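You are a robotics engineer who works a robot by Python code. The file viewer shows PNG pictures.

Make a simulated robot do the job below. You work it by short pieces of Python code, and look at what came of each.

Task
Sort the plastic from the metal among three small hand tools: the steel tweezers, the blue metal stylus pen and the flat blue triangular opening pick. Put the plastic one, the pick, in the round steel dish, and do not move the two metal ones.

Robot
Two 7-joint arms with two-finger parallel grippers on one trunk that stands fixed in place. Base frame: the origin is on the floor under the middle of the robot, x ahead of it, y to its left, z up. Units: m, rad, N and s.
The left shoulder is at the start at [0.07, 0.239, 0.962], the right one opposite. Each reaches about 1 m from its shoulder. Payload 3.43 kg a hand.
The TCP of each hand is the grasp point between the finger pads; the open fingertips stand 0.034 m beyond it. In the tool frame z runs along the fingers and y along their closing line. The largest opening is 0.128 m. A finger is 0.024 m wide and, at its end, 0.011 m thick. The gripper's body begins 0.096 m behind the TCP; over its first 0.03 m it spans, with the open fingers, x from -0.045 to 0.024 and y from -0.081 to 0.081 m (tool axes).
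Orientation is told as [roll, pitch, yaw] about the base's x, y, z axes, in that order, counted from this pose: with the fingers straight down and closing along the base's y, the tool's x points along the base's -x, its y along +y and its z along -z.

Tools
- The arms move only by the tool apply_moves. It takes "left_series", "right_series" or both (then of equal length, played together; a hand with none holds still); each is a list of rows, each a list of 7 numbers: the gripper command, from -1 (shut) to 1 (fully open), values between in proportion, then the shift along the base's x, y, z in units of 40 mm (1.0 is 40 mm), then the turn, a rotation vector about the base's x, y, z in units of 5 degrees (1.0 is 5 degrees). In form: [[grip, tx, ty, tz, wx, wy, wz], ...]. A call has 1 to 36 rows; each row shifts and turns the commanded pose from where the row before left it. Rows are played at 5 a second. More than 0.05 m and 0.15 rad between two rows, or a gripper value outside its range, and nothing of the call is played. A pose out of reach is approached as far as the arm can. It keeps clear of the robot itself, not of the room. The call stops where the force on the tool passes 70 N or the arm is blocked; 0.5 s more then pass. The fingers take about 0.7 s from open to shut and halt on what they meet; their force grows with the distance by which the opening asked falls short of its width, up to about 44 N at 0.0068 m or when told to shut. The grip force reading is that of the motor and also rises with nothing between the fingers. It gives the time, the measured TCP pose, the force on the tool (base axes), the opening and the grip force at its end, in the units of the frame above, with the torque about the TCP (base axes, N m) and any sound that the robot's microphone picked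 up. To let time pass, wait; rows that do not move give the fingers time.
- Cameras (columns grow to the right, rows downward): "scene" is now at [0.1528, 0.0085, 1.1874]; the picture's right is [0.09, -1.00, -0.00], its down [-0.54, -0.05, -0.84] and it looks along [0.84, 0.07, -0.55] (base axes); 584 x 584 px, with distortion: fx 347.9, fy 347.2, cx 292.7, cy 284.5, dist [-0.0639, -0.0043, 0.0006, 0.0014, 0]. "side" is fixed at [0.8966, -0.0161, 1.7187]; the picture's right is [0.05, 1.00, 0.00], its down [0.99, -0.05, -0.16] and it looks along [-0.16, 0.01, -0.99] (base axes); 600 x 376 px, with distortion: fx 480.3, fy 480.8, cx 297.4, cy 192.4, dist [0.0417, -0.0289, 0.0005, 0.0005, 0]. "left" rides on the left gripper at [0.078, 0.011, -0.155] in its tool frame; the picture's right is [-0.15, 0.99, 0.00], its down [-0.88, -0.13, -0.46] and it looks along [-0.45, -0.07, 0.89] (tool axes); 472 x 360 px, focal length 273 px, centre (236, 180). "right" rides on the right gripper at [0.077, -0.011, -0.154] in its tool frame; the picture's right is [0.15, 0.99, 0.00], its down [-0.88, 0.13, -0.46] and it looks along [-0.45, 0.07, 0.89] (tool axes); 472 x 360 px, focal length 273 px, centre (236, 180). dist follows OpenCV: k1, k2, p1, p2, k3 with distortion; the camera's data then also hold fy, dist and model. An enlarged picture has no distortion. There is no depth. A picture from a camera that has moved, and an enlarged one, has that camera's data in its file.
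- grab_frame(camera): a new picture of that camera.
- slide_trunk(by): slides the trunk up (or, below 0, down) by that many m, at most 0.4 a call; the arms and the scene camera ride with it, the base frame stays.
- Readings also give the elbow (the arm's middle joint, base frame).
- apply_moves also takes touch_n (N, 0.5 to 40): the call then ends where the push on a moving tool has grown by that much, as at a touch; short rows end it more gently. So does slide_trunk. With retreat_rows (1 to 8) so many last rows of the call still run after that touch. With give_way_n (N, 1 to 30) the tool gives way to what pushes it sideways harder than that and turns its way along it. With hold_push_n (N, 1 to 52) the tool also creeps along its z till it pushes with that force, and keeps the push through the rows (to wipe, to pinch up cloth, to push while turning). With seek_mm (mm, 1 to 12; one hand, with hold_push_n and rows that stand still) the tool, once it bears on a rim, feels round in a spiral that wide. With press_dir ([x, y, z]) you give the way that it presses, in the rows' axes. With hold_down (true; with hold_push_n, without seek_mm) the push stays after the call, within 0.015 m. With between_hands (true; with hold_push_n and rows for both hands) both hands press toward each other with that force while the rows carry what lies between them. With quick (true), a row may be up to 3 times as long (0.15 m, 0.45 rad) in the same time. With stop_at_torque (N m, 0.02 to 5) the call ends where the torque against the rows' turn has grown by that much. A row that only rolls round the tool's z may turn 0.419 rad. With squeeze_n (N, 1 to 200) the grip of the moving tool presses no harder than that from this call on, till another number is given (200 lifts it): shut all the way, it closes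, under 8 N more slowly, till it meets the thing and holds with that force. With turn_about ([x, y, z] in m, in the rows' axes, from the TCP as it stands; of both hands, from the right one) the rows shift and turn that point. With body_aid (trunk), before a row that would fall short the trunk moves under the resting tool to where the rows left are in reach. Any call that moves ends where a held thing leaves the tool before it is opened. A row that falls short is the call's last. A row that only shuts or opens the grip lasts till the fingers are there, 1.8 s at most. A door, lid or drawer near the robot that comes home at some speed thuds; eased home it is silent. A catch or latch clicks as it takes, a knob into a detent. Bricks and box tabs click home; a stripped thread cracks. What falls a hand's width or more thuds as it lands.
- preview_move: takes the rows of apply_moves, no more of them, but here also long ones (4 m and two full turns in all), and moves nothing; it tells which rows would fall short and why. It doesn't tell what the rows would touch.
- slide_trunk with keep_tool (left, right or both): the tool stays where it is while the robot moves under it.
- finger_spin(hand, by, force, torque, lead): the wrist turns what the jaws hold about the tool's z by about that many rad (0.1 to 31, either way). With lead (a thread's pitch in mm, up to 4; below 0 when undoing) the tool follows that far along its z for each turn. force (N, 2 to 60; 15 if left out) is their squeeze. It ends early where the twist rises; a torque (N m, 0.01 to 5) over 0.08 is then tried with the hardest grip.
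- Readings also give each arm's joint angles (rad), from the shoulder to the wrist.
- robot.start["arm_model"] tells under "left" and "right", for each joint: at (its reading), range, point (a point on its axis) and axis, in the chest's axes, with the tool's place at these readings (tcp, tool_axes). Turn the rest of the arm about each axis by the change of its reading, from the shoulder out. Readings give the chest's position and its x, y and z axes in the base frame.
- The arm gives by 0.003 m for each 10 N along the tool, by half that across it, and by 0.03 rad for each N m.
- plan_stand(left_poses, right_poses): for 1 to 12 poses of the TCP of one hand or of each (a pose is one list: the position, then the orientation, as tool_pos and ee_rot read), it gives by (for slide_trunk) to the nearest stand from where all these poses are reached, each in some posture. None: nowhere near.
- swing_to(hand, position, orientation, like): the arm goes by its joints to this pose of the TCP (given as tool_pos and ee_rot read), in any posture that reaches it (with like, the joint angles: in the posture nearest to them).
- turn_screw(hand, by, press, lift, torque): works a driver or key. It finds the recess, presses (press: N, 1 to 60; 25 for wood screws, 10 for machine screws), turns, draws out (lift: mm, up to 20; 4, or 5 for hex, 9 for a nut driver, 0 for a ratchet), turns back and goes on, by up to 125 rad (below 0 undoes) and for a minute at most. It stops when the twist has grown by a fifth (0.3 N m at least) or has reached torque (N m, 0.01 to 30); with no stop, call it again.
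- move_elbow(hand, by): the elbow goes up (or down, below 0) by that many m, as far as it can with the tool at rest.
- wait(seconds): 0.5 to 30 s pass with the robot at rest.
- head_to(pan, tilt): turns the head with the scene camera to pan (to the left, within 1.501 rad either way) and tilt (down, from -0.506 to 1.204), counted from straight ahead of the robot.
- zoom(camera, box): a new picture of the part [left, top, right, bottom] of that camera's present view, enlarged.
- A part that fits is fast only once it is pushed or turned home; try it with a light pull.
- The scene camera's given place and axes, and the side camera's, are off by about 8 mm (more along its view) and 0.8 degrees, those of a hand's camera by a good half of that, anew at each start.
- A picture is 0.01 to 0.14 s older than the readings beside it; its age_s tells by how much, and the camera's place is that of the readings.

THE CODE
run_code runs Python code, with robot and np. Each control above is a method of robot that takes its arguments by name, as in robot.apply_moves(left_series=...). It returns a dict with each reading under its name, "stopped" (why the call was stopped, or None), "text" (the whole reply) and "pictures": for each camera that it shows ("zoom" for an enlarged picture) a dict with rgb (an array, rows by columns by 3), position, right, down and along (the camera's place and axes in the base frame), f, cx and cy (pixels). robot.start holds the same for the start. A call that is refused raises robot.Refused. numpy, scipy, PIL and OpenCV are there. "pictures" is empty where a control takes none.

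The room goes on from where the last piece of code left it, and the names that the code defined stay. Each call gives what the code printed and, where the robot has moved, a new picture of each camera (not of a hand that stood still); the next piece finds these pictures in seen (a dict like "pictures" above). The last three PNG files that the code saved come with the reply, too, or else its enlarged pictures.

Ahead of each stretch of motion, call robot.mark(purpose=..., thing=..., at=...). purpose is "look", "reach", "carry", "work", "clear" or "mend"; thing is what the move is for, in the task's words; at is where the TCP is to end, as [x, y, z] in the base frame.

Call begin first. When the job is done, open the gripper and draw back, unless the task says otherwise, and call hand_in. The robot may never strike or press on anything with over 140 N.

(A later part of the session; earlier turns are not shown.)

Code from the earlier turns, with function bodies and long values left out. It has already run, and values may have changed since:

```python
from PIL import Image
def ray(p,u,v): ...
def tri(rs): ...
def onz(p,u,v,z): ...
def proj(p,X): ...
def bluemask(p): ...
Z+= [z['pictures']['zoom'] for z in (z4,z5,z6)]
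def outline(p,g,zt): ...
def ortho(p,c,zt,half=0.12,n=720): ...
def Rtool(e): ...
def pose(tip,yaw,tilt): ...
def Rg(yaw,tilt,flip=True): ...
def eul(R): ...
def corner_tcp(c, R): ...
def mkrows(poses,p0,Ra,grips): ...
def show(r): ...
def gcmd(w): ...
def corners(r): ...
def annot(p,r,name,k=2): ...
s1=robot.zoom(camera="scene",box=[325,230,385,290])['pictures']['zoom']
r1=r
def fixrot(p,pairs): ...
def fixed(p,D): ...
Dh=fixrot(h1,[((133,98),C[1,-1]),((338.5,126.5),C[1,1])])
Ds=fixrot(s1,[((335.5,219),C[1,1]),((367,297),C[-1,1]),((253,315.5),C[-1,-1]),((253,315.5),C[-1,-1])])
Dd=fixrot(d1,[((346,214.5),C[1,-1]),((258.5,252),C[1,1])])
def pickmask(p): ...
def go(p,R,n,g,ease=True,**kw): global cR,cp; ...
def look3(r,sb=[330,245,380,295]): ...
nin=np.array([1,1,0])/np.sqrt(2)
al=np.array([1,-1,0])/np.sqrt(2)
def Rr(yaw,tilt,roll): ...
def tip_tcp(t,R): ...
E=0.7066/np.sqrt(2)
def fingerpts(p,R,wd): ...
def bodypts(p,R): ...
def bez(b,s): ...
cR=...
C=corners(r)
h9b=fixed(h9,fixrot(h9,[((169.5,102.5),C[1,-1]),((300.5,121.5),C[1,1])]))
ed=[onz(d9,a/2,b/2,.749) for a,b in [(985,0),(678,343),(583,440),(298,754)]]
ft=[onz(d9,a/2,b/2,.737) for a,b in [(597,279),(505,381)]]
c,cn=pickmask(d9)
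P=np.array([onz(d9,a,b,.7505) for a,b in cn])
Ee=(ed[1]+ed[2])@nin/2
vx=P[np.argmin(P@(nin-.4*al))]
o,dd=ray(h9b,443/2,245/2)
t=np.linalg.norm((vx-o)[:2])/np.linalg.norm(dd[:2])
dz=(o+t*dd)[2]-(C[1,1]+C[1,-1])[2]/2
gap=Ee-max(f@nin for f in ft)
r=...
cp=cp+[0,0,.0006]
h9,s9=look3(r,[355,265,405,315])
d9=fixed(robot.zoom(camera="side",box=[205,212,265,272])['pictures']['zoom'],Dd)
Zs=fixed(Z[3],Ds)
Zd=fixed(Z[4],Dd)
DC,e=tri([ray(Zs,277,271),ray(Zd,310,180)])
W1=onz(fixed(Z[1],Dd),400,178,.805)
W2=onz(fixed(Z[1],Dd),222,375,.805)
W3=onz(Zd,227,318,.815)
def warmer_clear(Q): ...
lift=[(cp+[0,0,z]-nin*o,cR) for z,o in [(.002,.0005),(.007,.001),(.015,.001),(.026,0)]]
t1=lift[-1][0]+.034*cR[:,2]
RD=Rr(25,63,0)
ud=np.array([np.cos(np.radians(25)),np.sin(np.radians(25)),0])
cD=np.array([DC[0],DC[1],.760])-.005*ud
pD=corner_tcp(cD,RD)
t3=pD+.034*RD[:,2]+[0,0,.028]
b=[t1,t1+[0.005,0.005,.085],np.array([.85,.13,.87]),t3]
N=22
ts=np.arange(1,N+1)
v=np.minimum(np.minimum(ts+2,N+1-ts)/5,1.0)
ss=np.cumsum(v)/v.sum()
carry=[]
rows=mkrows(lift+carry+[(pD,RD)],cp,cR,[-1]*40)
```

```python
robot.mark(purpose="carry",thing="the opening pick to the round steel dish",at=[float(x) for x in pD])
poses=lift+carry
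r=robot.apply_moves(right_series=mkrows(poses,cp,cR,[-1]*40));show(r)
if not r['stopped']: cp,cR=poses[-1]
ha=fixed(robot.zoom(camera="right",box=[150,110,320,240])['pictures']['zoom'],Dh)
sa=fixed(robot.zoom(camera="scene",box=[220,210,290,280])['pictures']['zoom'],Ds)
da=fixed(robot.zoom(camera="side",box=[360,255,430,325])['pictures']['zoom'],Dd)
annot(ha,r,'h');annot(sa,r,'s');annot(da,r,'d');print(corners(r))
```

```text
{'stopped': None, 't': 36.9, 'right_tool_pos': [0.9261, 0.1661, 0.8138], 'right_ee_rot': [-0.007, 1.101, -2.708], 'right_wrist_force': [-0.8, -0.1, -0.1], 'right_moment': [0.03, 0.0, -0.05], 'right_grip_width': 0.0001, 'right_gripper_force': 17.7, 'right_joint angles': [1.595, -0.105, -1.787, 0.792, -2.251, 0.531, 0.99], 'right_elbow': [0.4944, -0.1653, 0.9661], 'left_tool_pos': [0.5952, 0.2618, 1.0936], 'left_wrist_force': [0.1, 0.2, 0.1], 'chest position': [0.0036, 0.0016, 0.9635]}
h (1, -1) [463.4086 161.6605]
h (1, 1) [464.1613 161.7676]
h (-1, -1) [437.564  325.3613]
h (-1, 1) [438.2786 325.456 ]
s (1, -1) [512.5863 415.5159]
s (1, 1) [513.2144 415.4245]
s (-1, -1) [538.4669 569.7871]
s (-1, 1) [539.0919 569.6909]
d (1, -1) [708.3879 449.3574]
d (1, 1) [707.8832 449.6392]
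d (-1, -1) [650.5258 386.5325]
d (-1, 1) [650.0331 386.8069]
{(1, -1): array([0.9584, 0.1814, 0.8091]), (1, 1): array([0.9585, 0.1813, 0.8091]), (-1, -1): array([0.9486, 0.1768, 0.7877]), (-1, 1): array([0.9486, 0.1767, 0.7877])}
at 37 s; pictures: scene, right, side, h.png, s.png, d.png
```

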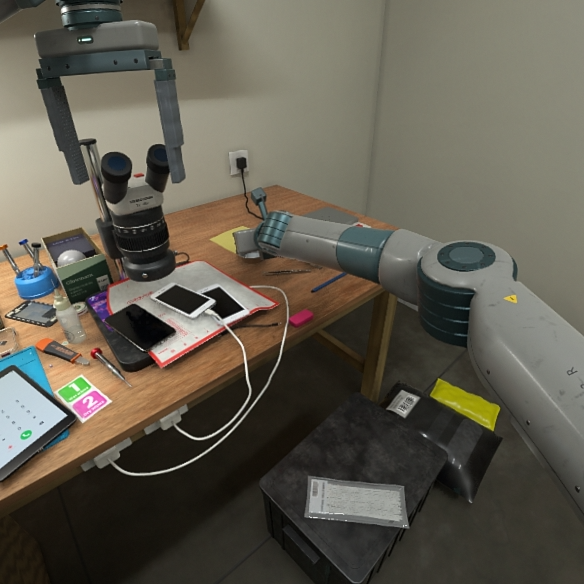

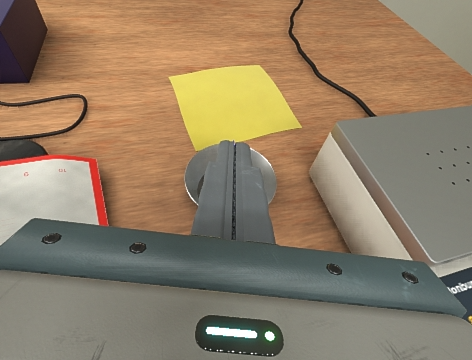

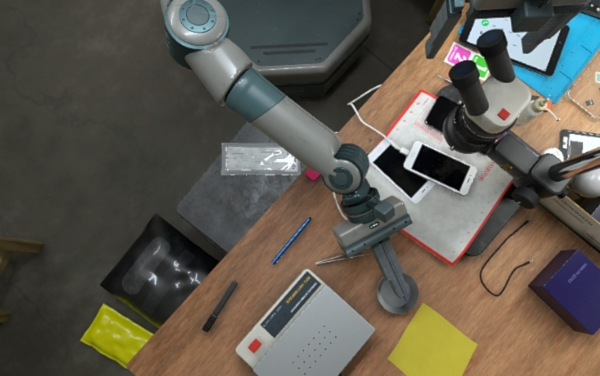

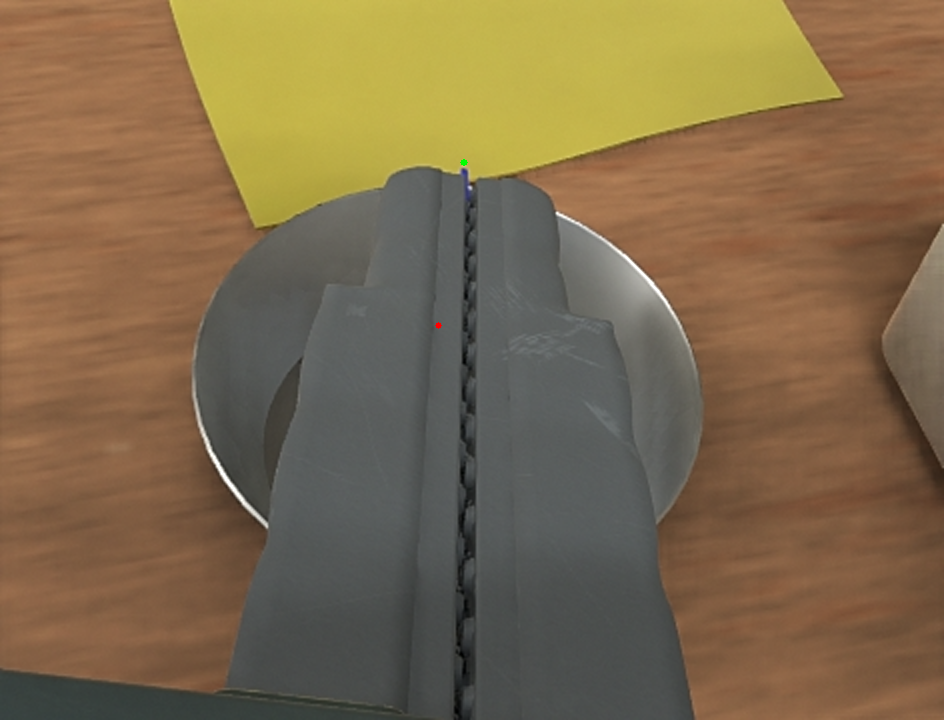

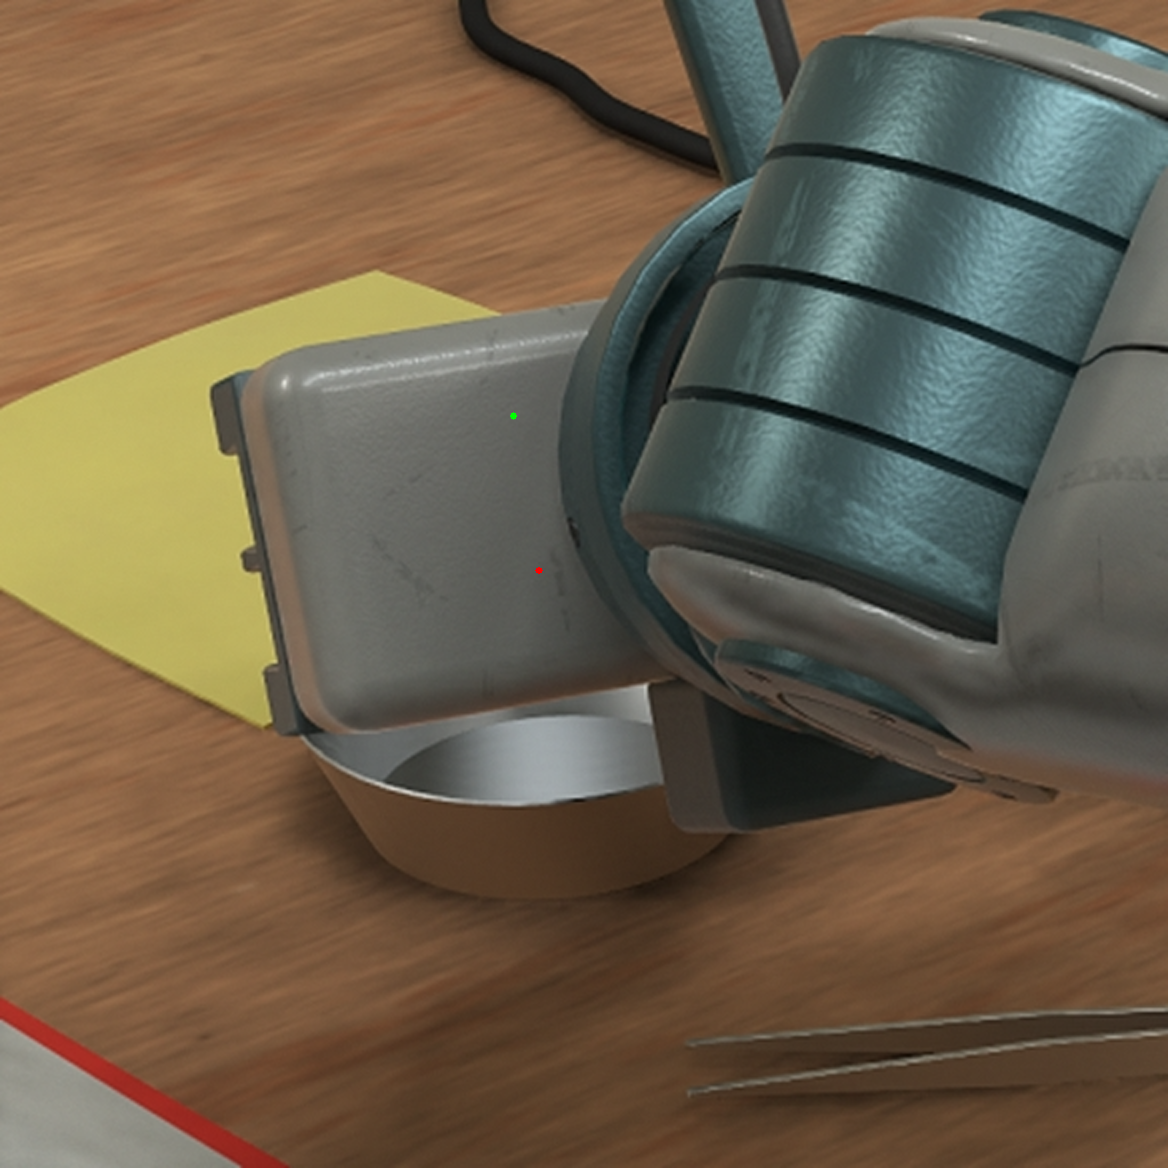

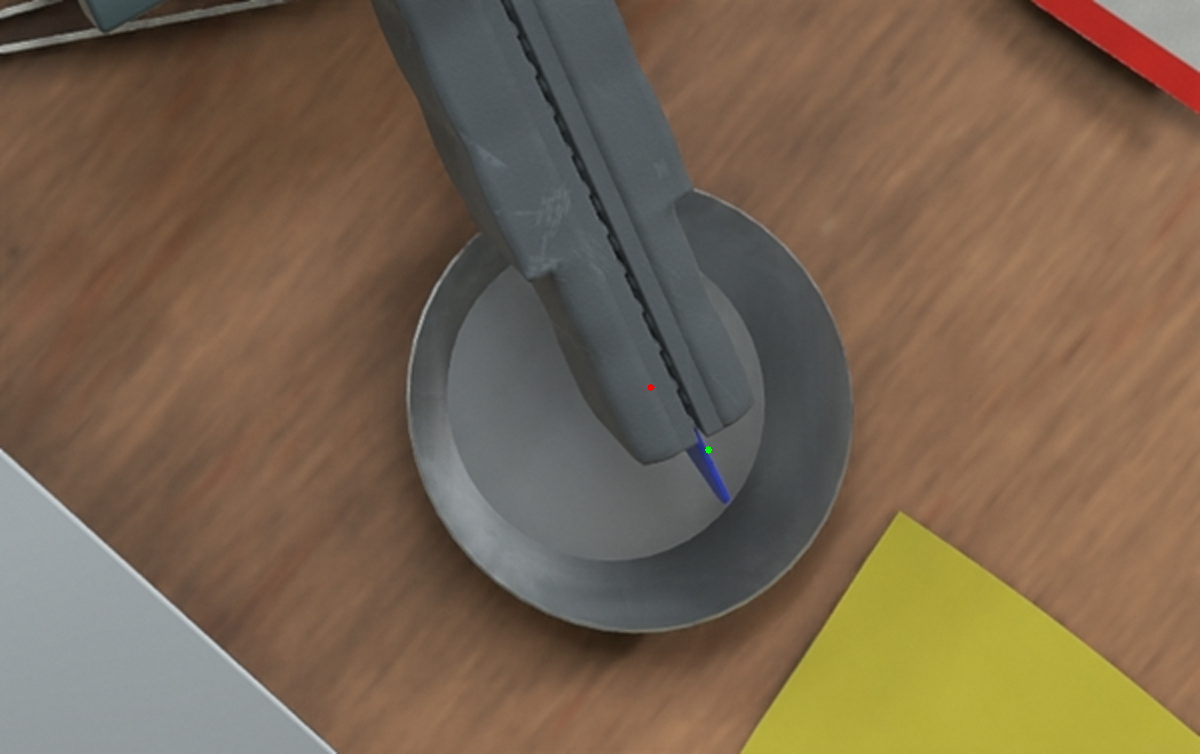

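```python
R=Rtool(r['right_ee_rot']);p=np.array(r['right_tool_pos'])
def toolray(pic,uv,rd):
    o,d=ray(pic,uv[0]/2,uv[1]/2);Q=Rtool(rd['right_ee_rot']);return Q.T@(o-np.array(rd['right_tool_pos'])),Q.T@d
print('block corner',tri([toolray(sa,(675,828),r),toolray(fixed(s1,Ds),(955,190),r1)]))
for uv in [(735,833),(950,790)]:
    o,d=toolray(sa,uv,r);print(o+d*(-.045-o[0])/d[0])
C=corners(r);top=(C[1,1]+C[1,-1])/2
hb=fixed(ha,fixrot(ha,[((235.5,88.5),top)]));db=fixed(da,fixrot(da,[((351,219),top)]))
rimh=[(193,370),(215,292),(290,218),(380,187),(560,211),(630,255),(690,345),(703,410),(690,475),(660,520),(265,527),(210,450)]
rimd=[(407,395),(430,297),(478,235),(697,189),(790,250),(853,405),(800,555),(640,633),(500,585),(425,485)]
def circ(P):
    A=np.c_[2*P[:,:2],np.ones(len(P))];s=np.linalg.lstsq(A,(P[:,:2]**2).sum(1),rcond=None)[0];return s[:2],np.sqrt(s[2]+s[:2]@s[:2])
for z in (.765,.77,.775,.78):
    print(z,circ(np.array([onz(hb,a/2,b/2,z) for a,b in rimh])),circ(np.array([onz(db,a/2,b/2,z) for a,b in rimd])))
print(C[-1,1])
```

```text
block corner (array([-0.048 , -0.0188, -0.1081]), [np.float64(0.0007535043687030985), np.float64(0.0007535043687031157)])
[-0.045  -0.0367 -0.218 ]
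[-0.045  -0.0068 -0.2028]
0.765 (array([0.9608, 0.1789]), np.float64(0.03985658257328429)) (array([0.9545, 0.1786]), np.float64(0.04015666985222091))
0.77 (array([0.9572, 0.1777]), np.float64(0.03879430691834209)) (array([0.9542, 0.1776]), np.float64(0.039946138920841645))
0.775 (array([0.9537, 0.1764]), np.float64(0.03773203126340385)) (array([0.9539, 0.1765]), np.float64(0.039735607989452214))
0.78 (array([0.9501, 0.1752]), np.float64(0.03666975560847444)) (array([0.9536, 0.1755]), np.float64(0.039525077058066495))
[0.9486 0.1767 0.7877]
at 37 s; pictures: none, as the robot has not moved
```

```python
r=go(cp+[.002,-.0005,-.028],cR,8,-1,touch_n=2.5)
ha=fixed(robot.zoom(camera="right",box=[150,100,320,230])['pictures']['zoom'],Dh)
sa=fixed(robot.zoom(camera="scene",box=[225,215,315,305])['pictures']['zoom'],Ds)
da=fixed(robot.zoom(camera="side",box=[360,255,430,325])['pictures']['zoom'],Dd)
annot(ha,r,'h');annot(sa,r,'s');annot(da,r,'d');print(corners(r))
```

```text
{'stopped': None, 't': 38.9, 'right_tool_pos': [0.9263, 0.1658, 0.7858], 'right_ee_rot': [-0.007, 1.101, -2.708], 'right_wrist_force': [-0.4, 0.1, 0.2], 'right_moment': [-0.01, 0.0, -0.02], 'right_grip_width': 0.0001, 'right_gripper_force': 17.1, 'right_joint angles': [1.559, -0.117, -1.822, 0.761, -2.29, 0.49, 1.033], 'right_elbow': [0.4935, -0.1573, 0.9478], 'left_tool_pos': [0.5953, 0.2619, 1.0935], 'left_wrist_force': [-0.6, 0.1, 0.4], 'chest position': [0.0052, 0.0012, 0.9636]}
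h (1, -1) [449.6892 207.7275]
h (1, 1) [450.4512 207.836 ]
h (-1, -1) [424.3586 373.7179]
h (-1, 1) [425.0815 373.8136]
s (1, -1) [344.4878 391.2025]
s (1, 1) [344.9683 391.1281]
s (-1, -1) [364.2553 508.8606]
s (-1, 1) [364.7335 508.7826]
d (1, -1) [671.5735 441.4816]
d (1, 1) [671.0837 441.7549]
d (-1, -1) [616.2951 380.6903]
d (-1, 1) [615.8167 380.9565]
{(1, -1): array([0.9586, 0.1811, 0.7811]), (1, 1): array([0.9587, 0.181 , 0.7811]), (-1, -1): array([0.9488, 0.1765, 0.7597]), (-1, 1): array([0.9488, 0.1764, 0.7597])}
at 39 s; pictures: scene, right, side, h.png, s.png, d.png
```

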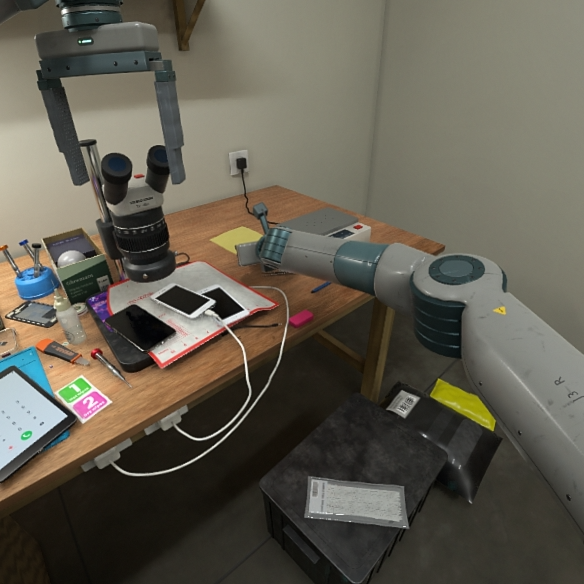

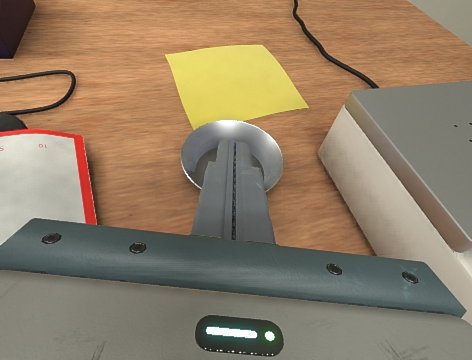

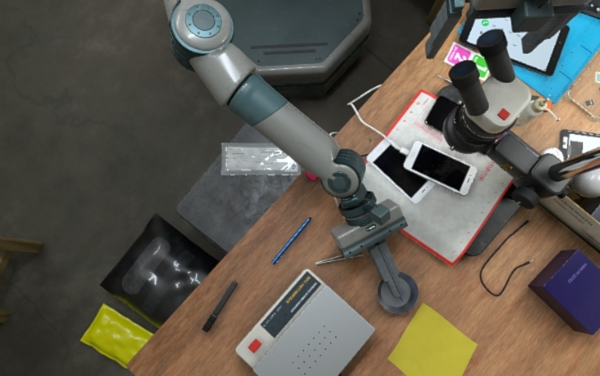

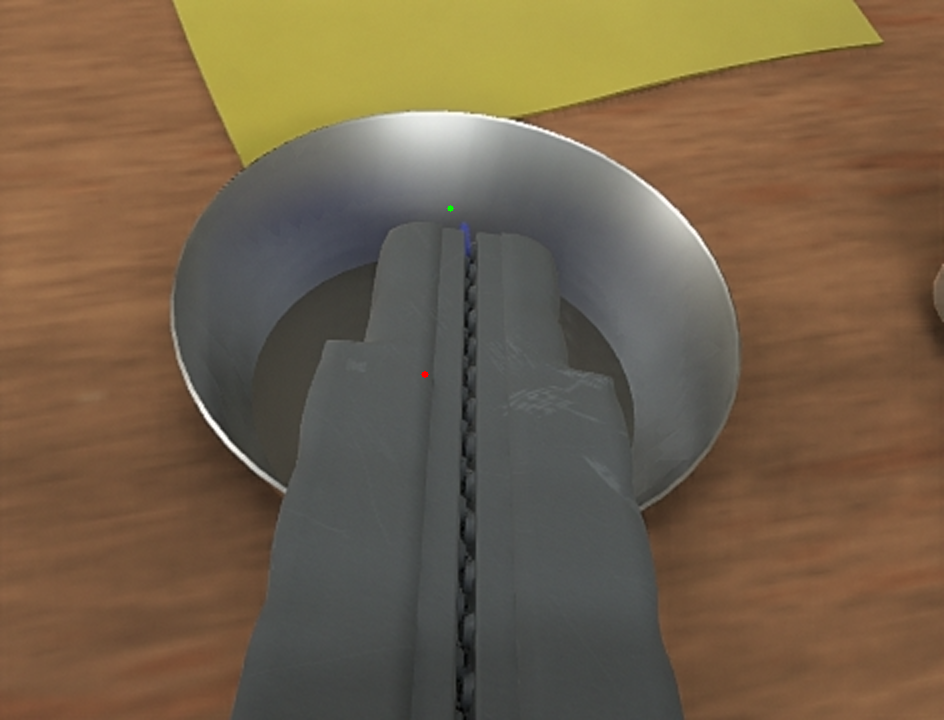

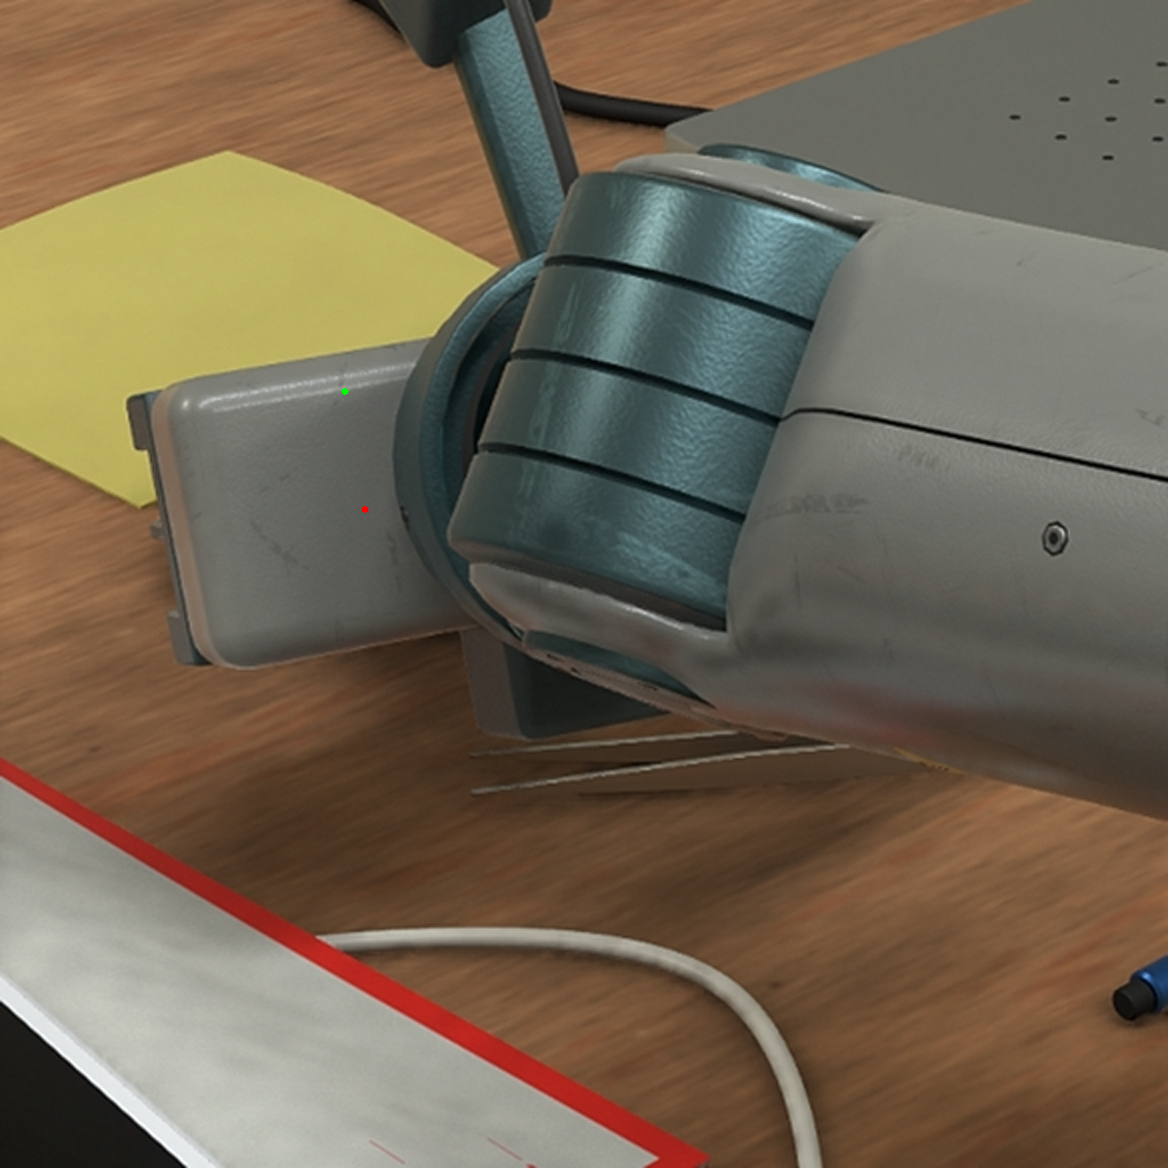

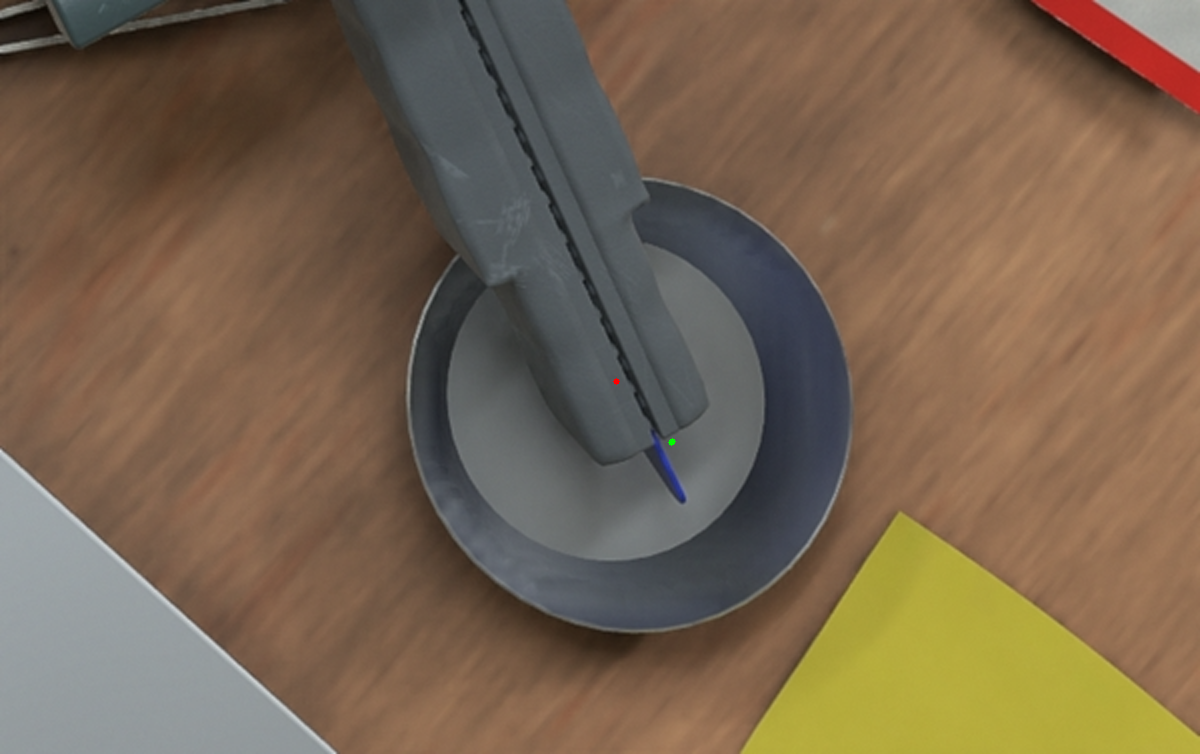

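```python
pEnd=np.array([.77,.03,.92])
robot.mark(purpose="clear",thing="the opening pick in the round steel dish",at=[float(x) for x in pEnd])
poses=[(cp,cR),(cp,cR),(cp+[0,0,.003]-ud*.002,cR),(cp+[0,0,.01]-ud*.005,cR),(cp+[0,0,.02]-ud*.008,cR)]
r=robot.apply_moves(right_series=mkrows(poses,cp,cR,[gcmd(x) for x in (.008,.008,.008,.008,.03)]));show(r);cp=poses[-1][0]
da=robot.zoom(camera="side",box=[360,255,430,325])
```

```text
{'stopped': None, 't': 40.9, 'right_tool_pos': [0.9182, 0.1613, 0.8057], 'right_ee_rot': [-0.005, 1.098, -2.706], 'right_wrist_force': [1.2, -0.4, 0.2], 'right_moment': [0.0, 0.01, 0.0], 'right_grip_width': 0.0302, 'right_gripper_force': 0.0, 'right_joint angles': [1.592, -0.084, -1.806, 0.845, -2.307, 0.543, 1.065], 'right_elbow': [0.4947, -0.1711, 0.9648], 'left_tool_pos': [0.5953, 0.2619, 1.0936], 'left_wrist_force': [-0.1, 0.6, 0.7], 'chest position': [0.0052, 0.0011, 0.9637]}
at 41 s; pictures: scene, right, side, 190_zoom.png
```

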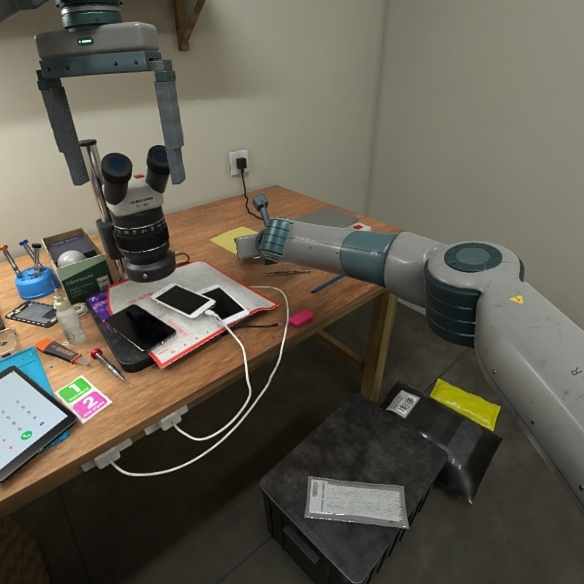

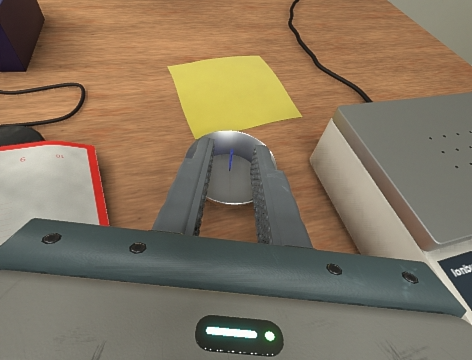

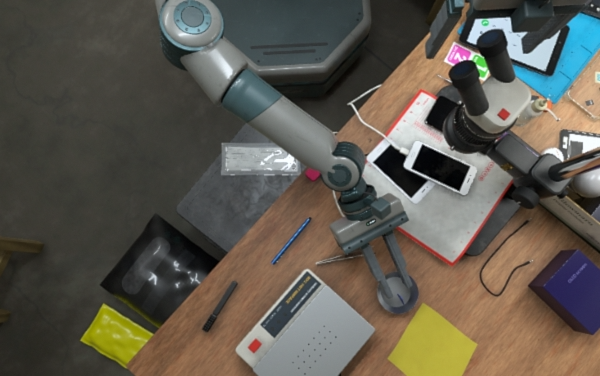

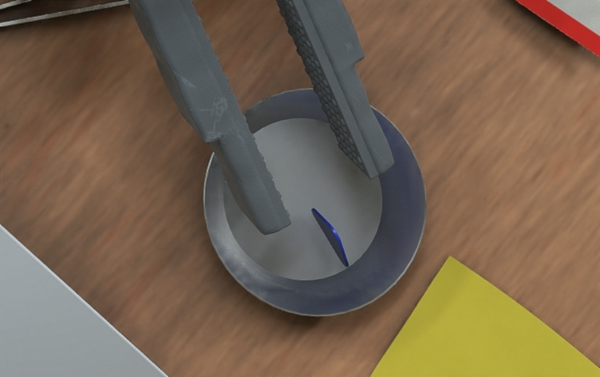

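```python
b=[cp,cp+[0,0,.04]-ud*.02,pEnd+[.04,.06,0],pEnd]
N=10;ts=np.arange(1,N+1);v=np.minimum(np.minimum(ts,N+1-ts)/3,1.0);ss=np.cumsum(v)/v.sum()
poses=[(bez(b,s),cR) for s in ss]
rows=mkrows(poses,cp,cR,[gcmd(.03+.098*min(1,s*1.5)) for s in ss])
pv=robot.preview_move(right_series=rows);print(pv['text']);assert 'every row is in reach' in pv['text']
r=robot.apply_moves(right_series=rows);show(r);cp=poses[-1][0]
f1=robot.zoom(camera="scene",box=[222,222,282,282])['pictures']['zoom']
f2=robot.zoom(camera="side",box=[230,220,330,320])['pictures']['zoom']
f3=robot.zoom(camera="side",box=[345,245,445,345])['pictures']['zoom']
Image.fromarray(f1['rgb']).save('f1.png')
Image.fromarray(np.vstack([np.hstack([Z[1]['rgb'],f2['rgb']]),np.hstack([Z[4]['rgb'],f3['rgb']])])).save('f2.png')
```

```text
every row is in reach
{'stopped': None, 't': 44.0, 'right_tool_pos': [0.769, 0.0306, 0.9187], 'right_ee_rot': [-0.003, 1.093, -2.712], 'right_wrist_force': [0.9, -0.1, -0.4], 'right_moment': [0.01, 0.02, 0.01], 'right_grip_width': 0.1282, 'right_gripper_force': 0.1, 'right_joint angles': [1.834, 0.4, -1.747, 1.772, -2.41, 0.929, 1.349], 'right_elbow': [0.4646, -0.3763, 1.0633], 'left_tool_pos': [0.5952, 0.2614, 1.0937], 'left_wrist_force': [0.1, -0.3, -0.7], 'chest position': [0.0049, 0.0013, 0.9604]}
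at 44 s; pictures: scene, right, side, f1.png, f2.png
```

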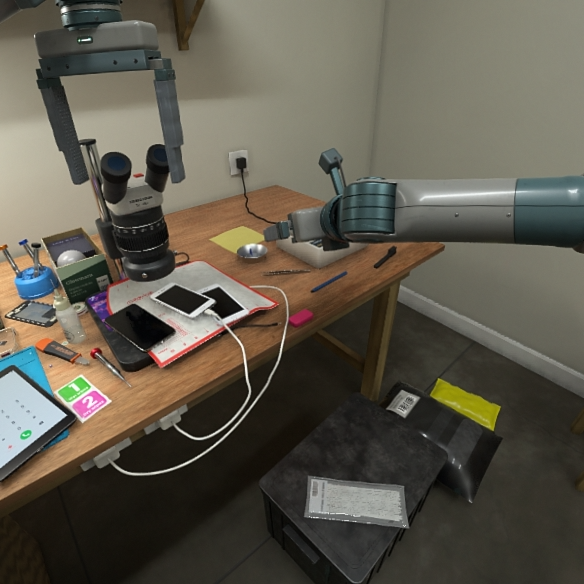

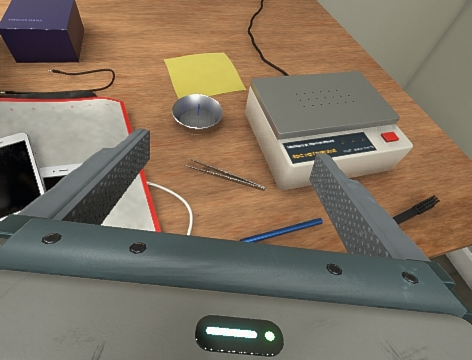

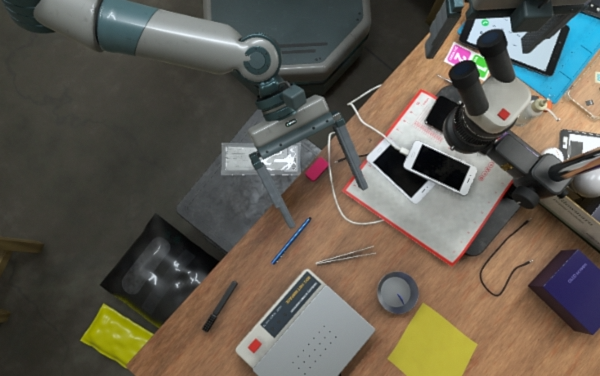

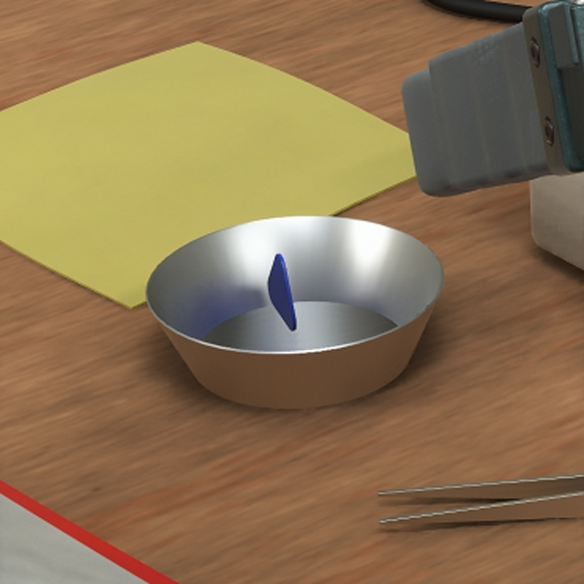

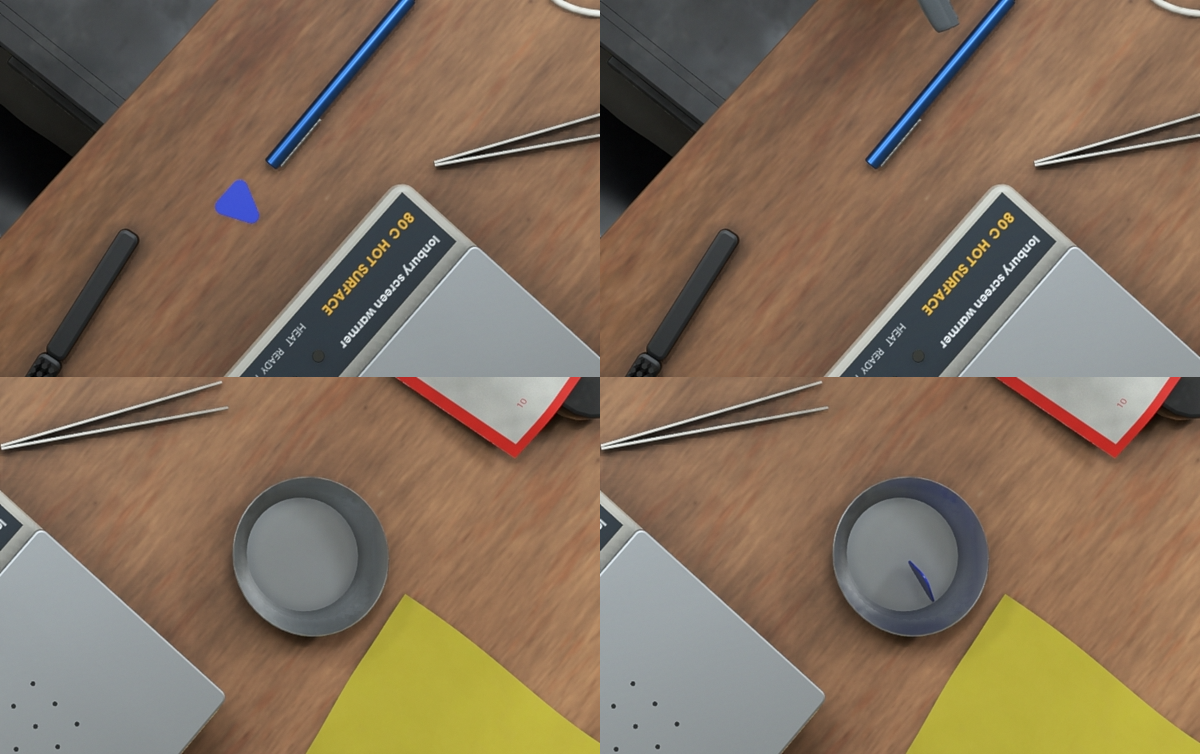

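Request:
hand_in()

```text
Handed in.
```

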